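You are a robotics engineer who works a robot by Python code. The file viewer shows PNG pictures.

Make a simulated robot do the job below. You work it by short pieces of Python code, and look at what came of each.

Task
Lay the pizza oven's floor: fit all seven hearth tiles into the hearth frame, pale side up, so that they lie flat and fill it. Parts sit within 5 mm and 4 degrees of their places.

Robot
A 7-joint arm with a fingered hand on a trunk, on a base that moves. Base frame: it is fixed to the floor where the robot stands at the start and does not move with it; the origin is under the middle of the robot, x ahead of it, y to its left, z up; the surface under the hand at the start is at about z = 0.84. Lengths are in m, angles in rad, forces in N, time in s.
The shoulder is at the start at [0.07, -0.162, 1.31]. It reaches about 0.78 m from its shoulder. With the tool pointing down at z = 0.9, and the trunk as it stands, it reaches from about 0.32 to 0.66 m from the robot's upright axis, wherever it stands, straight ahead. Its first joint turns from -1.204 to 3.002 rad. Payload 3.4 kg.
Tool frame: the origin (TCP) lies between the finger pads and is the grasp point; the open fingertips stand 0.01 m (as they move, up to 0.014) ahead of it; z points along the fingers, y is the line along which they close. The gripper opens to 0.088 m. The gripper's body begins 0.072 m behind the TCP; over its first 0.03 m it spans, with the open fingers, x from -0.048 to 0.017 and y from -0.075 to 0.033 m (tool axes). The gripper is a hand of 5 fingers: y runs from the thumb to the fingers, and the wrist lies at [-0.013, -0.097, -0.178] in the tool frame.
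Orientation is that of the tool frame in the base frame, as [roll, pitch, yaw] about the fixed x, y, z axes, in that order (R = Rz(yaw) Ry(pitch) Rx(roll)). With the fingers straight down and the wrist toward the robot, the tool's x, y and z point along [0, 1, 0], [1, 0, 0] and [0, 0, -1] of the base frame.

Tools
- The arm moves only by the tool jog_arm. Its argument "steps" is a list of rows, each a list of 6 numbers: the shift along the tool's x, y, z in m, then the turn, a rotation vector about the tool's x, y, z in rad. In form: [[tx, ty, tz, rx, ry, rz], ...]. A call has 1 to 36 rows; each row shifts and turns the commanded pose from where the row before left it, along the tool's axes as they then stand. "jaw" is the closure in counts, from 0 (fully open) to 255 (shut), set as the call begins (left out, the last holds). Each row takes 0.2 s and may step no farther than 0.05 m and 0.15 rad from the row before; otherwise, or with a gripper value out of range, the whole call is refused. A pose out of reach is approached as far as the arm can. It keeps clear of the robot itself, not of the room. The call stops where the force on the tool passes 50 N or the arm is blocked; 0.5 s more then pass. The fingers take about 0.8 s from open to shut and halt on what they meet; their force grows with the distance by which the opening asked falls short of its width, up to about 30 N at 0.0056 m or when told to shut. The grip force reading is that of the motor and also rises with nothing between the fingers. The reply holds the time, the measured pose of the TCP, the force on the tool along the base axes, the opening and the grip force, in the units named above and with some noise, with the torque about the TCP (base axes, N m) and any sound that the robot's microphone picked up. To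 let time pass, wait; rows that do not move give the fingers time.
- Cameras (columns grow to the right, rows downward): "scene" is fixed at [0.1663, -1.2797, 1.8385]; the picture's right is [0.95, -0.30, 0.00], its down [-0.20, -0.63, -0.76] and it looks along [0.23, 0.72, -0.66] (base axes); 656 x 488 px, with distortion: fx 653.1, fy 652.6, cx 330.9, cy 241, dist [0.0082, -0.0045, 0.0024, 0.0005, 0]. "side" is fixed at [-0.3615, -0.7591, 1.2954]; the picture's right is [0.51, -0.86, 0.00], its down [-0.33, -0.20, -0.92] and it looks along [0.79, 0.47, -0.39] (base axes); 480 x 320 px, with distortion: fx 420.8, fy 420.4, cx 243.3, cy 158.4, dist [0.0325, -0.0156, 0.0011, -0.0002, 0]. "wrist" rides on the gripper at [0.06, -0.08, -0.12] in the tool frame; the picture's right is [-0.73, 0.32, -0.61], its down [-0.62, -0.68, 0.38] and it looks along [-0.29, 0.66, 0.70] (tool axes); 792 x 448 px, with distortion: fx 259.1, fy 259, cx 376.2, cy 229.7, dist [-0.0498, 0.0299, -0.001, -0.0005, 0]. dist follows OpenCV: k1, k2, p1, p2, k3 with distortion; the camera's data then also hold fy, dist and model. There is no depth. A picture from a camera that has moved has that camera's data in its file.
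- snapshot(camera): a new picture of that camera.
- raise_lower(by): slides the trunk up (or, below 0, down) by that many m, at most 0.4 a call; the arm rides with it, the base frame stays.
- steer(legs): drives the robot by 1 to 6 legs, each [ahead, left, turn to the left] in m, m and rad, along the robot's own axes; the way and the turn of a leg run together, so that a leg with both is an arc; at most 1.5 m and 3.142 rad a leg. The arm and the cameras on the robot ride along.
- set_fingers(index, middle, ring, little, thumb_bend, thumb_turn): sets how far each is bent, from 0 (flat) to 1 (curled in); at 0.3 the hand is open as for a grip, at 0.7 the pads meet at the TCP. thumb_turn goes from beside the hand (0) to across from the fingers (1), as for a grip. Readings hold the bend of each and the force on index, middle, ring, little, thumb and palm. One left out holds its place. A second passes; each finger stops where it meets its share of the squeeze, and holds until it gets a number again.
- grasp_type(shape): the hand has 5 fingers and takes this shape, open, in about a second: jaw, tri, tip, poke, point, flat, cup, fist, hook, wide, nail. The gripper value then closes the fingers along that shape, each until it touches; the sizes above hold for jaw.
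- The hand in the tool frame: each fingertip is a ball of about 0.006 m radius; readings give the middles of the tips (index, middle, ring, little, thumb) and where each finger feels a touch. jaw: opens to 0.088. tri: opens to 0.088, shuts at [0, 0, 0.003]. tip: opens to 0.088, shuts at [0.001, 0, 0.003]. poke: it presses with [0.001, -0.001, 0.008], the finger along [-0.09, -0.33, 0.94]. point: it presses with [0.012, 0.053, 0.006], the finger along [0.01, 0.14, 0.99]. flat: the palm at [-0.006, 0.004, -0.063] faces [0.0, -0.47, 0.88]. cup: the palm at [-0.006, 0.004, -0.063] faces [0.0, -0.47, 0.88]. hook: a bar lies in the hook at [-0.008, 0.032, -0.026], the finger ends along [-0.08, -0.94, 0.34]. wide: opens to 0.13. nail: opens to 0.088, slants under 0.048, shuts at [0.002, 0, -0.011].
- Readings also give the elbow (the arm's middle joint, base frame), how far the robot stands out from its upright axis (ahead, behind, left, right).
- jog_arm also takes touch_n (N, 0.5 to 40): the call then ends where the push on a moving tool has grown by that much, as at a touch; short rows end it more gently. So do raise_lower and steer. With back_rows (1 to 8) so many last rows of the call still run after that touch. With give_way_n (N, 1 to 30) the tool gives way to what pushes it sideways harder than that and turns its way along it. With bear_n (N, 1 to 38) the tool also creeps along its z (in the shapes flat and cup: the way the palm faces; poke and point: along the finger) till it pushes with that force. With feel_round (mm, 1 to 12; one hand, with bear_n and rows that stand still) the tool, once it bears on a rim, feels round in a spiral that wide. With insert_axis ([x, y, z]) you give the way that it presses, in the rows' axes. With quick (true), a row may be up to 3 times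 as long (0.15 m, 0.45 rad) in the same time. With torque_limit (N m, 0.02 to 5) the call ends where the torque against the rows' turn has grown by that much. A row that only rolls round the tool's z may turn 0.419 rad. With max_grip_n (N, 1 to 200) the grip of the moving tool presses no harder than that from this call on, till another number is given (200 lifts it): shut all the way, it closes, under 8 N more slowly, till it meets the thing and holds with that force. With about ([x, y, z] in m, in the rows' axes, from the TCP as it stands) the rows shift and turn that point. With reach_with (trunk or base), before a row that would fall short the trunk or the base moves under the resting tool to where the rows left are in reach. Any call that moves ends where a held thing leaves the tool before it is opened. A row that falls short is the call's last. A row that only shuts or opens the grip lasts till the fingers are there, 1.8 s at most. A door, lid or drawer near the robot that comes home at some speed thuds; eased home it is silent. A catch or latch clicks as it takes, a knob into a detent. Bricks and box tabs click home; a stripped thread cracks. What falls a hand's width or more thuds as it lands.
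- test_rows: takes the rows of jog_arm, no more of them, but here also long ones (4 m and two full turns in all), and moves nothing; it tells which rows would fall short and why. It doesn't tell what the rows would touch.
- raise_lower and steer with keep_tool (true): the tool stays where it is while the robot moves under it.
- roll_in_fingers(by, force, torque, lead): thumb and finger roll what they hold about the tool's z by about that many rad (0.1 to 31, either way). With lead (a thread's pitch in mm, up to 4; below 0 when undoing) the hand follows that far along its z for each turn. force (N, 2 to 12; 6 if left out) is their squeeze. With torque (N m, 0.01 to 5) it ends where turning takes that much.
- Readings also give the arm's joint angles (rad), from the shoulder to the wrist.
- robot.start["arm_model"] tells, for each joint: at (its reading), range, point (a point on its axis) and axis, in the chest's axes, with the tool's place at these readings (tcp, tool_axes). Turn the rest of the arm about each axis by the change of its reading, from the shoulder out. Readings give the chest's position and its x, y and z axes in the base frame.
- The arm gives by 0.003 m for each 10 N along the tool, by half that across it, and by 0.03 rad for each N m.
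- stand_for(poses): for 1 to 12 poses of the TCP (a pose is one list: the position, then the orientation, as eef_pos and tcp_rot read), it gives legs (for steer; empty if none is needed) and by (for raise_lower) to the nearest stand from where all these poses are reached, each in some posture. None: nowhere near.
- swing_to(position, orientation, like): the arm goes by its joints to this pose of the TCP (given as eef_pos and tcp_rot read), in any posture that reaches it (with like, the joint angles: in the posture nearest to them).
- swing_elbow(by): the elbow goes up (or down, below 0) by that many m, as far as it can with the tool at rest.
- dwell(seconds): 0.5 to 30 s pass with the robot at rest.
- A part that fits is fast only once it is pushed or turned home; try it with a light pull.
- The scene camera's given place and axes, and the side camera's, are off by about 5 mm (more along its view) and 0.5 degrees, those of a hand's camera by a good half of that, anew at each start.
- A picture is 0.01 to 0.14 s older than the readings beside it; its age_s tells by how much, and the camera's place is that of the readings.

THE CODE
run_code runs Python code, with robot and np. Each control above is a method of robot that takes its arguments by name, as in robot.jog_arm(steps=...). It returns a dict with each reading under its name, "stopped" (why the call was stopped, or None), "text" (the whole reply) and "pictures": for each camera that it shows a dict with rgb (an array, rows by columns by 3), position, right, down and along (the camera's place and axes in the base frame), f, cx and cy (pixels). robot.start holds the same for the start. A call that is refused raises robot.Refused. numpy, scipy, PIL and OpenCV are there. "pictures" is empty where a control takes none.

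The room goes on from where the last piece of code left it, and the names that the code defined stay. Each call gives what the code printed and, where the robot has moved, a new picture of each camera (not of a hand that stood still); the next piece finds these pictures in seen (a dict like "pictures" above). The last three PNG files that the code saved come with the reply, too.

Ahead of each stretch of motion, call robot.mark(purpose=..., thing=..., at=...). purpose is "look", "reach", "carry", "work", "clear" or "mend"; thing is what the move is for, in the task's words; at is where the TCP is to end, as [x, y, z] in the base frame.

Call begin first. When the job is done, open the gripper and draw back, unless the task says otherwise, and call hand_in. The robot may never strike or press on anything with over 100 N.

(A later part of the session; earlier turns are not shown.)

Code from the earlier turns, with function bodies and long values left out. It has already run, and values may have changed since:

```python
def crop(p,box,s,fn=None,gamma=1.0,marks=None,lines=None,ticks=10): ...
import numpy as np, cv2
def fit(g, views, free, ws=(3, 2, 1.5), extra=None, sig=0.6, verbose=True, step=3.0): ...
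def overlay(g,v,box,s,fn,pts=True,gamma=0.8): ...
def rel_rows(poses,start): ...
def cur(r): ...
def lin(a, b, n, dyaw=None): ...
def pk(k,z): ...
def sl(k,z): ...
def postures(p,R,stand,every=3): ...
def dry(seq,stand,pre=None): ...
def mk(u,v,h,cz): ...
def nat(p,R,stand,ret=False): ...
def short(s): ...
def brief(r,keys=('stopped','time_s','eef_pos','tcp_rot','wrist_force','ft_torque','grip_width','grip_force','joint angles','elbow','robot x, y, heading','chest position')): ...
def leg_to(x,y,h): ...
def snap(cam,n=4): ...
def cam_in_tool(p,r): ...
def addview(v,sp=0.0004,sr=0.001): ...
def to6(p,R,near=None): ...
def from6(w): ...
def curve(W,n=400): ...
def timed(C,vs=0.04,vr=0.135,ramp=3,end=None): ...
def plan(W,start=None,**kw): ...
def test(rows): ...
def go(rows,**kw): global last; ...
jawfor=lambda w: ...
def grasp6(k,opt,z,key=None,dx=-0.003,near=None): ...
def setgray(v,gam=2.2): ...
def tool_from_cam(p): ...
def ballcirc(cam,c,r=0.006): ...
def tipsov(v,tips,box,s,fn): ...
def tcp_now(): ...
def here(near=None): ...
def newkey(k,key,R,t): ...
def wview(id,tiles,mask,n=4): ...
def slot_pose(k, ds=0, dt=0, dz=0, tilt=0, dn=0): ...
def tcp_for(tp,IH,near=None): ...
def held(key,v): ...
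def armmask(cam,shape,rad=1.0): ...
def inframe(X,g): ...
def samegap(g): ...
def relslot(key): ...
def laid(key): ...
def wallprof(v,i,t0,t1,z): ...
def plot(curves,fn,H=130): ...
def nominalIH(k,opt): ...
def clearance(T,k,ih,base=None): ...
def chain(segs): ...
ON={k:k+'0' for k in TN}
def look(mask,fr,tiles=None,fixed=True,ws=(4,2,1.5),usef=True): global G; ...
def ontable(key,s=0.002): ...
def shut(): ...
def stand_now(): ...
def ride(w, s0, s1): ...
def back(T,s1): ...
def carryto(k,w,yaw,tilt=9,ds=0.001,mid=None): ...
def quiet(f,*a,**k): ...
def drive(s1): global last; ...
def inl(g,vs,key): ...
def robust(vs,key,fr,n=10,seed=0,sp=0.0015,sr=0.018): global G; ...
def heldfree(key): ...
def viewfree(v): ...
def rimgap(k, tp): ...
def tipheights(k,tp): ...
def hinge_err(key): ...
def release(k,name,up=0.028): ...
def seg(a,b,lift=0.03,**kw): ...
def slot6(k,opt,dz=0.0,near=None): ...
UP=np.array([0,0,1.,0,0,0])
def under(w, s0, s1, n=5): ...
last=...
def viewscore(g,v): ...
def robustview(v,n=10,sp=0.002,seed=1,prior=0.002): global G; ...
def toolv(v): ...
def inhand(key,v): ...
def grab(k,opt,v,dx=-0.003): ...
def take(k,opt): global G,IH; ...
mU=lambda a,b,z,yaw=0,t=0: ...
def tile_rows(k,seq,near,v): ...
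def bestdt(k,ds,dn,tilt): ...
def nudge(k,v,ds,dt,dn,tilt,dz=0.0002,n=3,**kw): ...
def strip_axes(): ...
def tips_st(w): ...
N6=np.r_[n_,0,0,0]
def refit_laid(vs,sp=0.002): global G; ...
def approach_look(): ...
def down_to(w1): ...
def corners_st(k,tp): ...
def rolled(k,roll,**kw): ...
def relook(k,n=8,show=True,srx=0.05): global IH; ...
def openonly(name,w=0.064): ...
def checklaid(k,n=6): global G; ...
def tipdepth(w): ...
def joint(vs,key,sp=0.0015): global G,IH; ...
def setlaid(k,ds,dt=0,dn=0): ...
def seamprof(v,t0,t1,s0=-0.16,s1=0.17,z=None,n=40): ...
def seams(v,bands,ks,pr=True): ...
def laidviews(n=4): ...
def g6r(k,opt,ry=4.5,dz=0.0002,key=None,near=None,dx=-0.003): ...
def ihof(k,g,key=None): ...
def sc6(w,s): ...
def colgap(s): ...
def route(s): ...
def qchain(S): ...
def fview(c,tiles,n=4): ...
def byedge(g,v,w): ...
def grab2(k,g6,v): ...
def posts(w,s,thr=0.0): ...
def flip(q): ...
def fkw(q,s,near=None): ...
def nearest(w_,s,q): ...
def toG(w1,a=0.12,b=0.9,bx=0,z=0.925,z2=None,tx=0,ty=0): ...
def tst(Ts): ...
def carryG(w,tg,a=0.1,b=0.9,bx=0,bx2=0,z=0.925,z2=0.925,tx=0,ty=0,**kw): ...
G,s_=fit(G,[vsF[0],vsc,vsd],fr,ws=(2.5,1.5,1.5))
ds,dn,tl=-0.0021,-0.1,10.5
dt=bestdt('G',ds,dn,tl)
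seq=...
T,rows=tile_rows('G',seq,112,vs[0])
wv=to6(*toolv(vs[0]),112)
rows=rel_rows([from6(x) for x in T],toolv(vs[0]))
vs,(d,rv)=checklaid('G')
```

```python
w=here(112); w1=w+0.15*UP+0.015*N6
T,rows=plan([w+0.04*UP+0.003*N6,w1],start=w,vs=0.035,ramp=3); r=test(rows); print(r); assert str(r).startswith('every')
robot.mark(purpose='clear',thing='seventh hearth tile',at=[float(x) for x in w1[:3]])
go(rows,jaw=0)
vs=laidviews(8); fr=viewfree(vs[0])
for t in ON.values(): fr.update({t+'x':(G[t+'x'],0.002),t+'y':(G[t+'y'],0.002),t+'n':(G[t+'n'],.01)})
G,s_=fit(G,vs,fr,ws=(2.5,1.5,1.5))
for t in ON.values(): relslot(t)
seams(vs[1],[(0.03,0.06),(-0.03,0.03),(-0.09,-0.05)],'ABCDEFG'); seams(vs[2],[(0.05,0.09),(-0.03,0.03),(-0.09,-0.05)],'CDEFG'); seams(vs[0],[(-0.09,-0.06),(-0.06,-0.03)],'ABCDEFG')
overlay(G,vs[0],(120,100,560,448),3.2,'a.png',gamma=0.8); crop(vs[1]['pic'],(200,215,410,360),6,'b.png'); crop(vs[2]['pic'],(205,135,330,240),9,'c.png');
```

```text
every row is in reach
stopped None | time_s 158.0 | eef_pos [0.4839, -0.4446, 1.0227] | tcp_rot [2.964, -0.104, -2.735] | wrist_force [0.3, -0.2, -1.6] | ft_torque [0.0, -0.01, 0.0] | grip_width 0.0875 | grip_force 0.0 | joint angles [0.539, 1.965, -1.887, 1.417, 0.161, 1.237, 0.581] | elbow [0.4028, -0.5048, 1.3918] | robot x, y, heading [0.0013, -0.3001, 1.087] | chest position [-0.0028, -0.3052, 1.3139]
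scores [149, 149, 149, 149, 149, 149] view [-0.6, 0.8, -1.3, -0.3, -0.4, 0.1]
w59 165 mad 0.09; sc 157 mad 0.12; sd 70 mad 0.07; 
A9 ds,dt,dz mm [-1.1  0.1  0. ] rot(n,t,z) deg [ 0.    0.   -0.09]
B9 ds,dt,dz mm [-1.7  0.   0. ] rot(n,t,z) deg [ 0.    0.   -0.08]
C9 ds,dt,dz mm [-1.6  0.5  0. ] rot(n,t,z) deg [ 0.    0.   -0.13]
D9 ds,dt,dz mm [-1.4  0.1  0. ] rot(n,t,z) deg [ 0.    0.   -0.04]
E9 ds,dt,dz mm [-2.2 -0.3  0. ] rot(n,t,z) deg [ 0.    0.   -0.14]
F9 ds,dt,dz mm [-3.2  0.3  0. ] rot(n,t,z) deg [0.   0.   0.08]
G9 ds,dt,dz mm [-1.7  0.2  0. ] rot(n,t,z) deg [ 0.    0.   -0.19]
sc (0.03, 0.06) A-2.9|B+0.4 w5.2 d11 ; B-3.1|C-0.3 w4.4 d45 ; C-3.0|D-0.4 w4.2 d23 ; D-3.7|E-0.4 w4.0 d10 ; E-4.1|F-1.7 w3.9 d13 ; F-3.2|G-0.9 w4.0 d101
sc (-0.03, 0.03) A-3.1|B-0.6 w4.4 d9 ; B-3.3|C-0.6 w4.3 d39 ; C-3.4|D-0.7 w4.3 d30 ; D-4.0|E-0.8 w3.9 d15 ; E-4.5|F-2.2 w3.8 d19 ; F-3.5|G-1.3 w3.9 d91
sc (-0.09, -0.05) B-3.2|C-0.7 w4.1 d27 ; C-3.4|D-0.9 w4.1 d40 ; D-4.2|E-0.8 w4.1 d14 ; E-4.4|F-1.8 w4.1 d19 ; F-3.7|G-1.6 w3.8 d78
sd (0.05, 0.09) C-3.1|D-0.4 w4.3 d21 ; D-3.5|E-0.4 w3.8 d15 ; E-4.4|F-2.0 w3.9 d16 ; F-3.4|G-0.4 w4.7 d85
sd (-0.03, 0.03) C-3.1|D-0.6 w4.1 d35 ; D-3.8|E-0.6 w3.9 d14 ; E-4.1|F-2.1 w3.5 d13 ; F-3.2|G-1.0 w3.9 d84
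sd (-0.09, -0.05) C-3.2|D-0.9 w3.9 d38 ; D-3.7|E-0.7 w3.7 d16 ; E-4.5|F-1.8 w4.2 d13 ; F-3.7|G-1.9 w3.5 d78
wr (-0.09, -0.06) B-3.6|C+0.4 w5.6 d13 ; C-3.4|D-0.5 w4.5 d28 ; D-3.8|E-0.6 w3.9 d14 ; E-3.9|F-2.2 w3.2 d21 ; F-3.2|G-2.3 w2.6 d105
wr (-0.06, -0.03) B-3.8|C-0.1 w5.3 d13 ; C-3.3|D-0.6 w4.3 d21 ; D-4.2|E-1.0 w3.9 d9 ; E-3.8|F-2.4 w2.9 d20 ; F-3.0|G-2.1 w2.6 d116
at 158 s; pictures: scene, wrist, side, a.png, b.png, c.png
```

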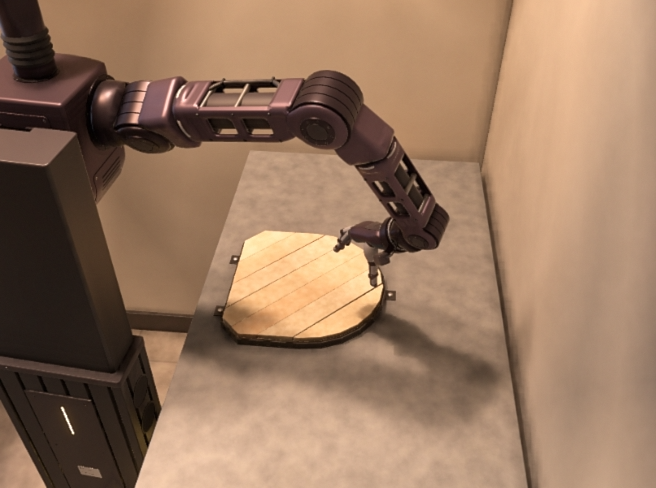

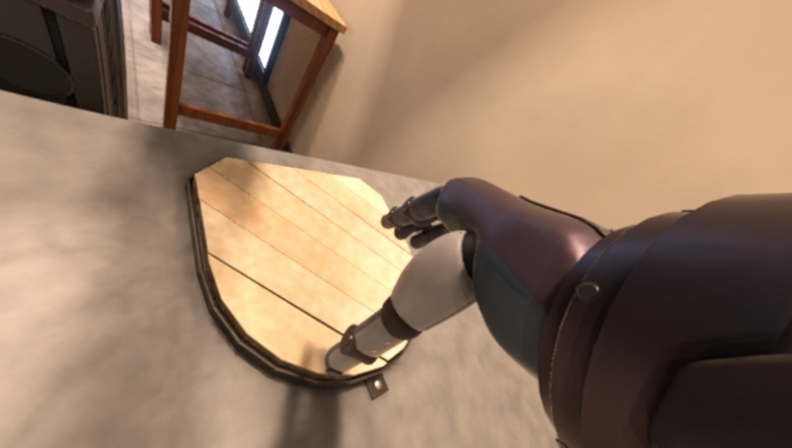

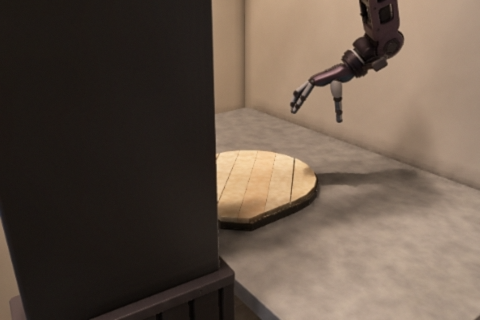

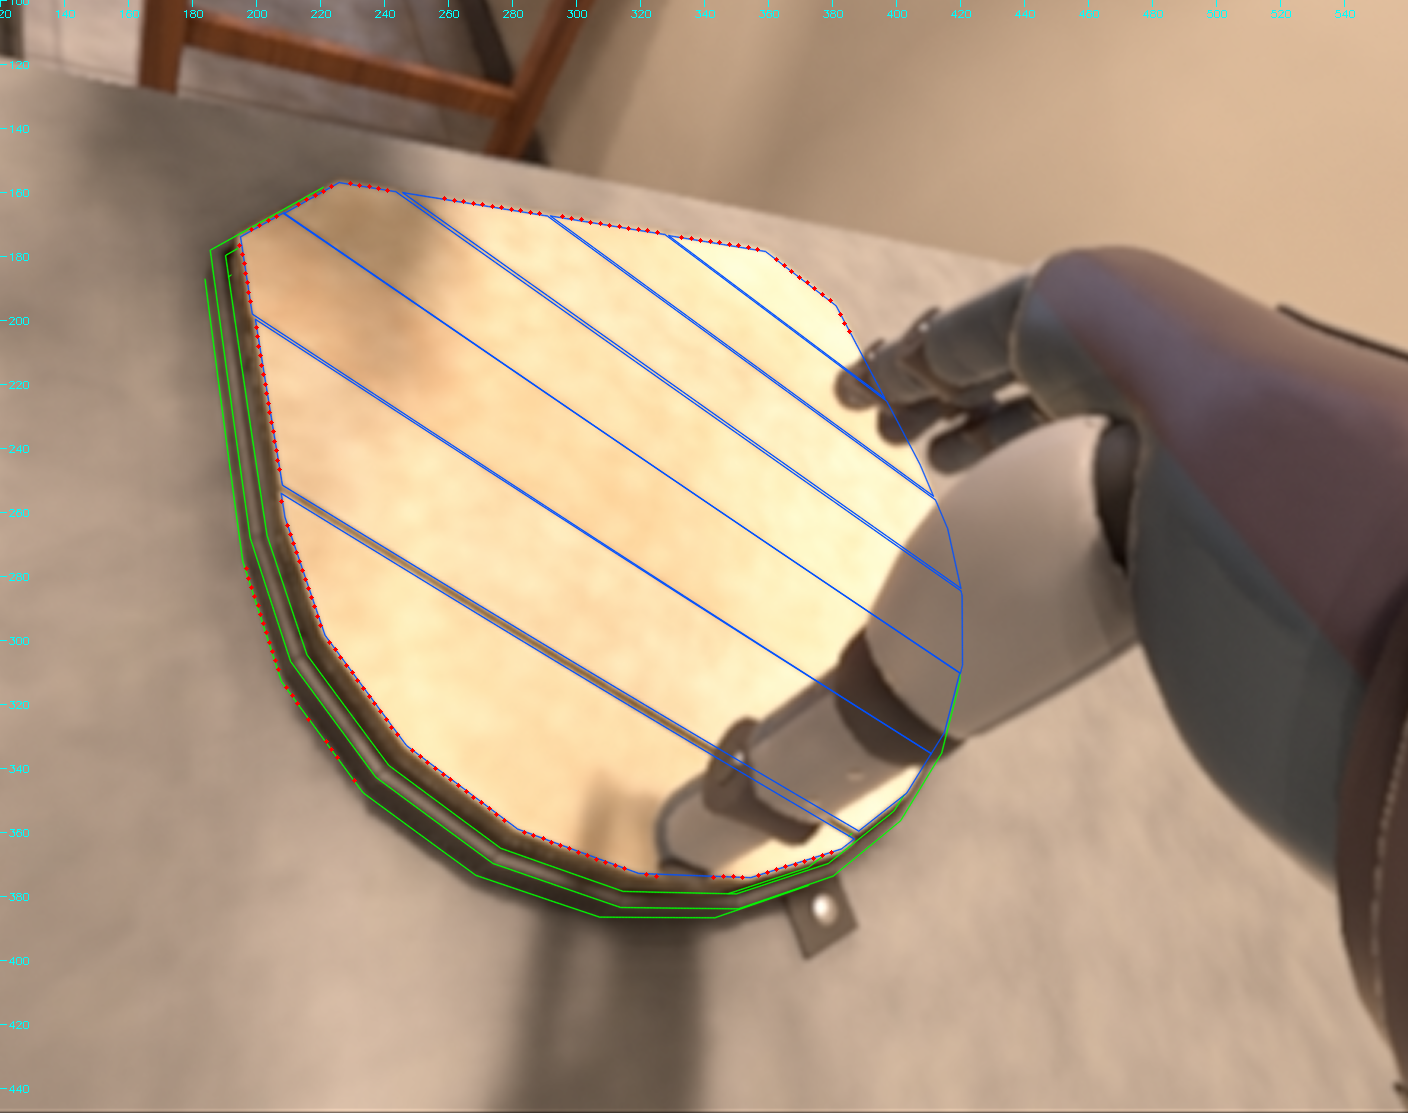

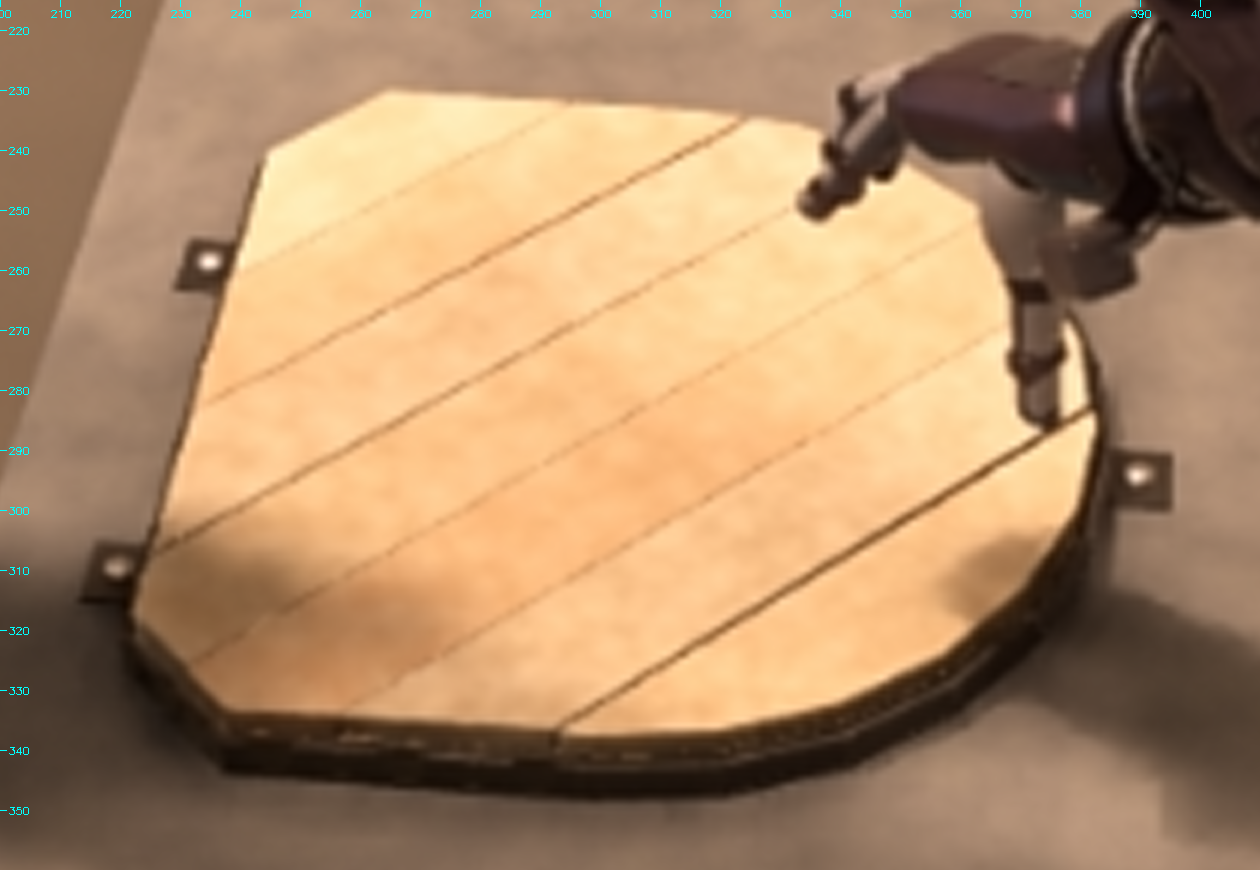

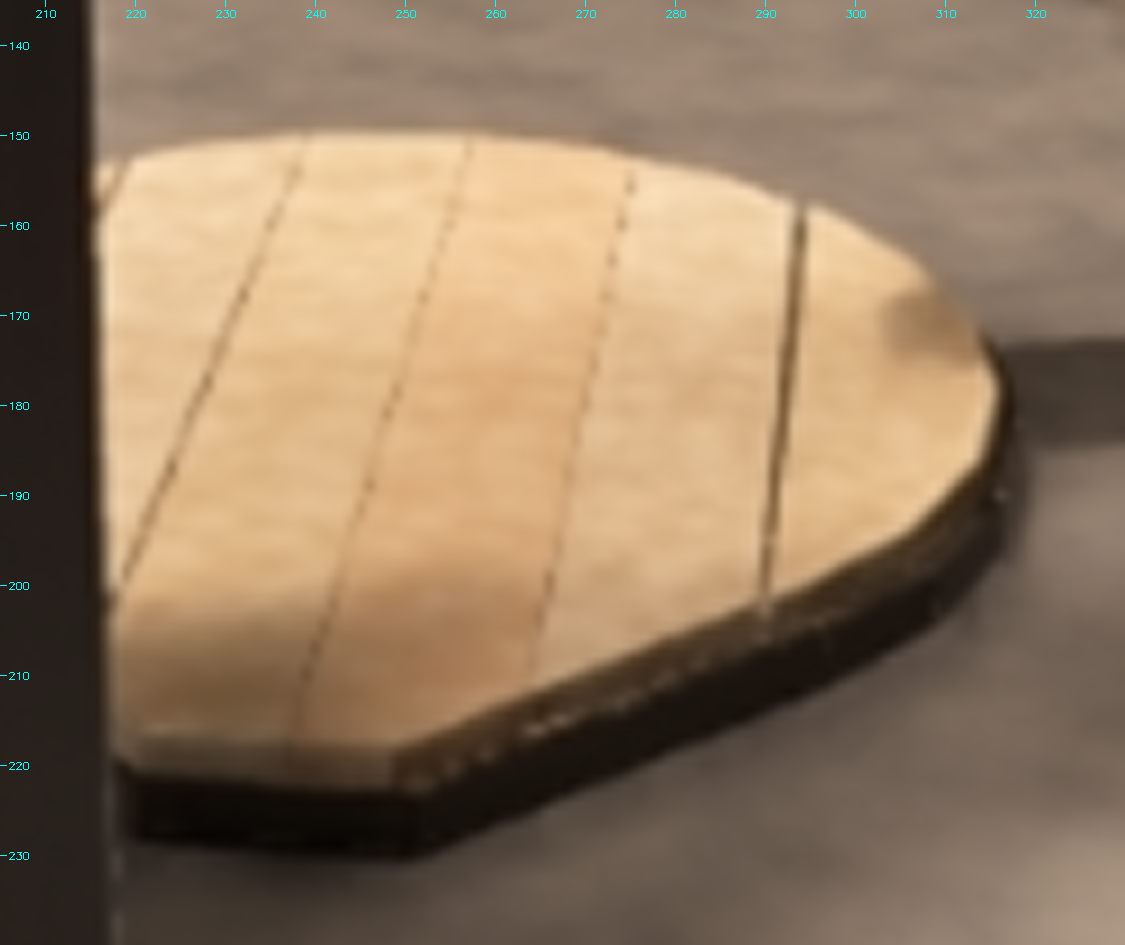

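Request:
hand_in()

```text
Handed in.
```

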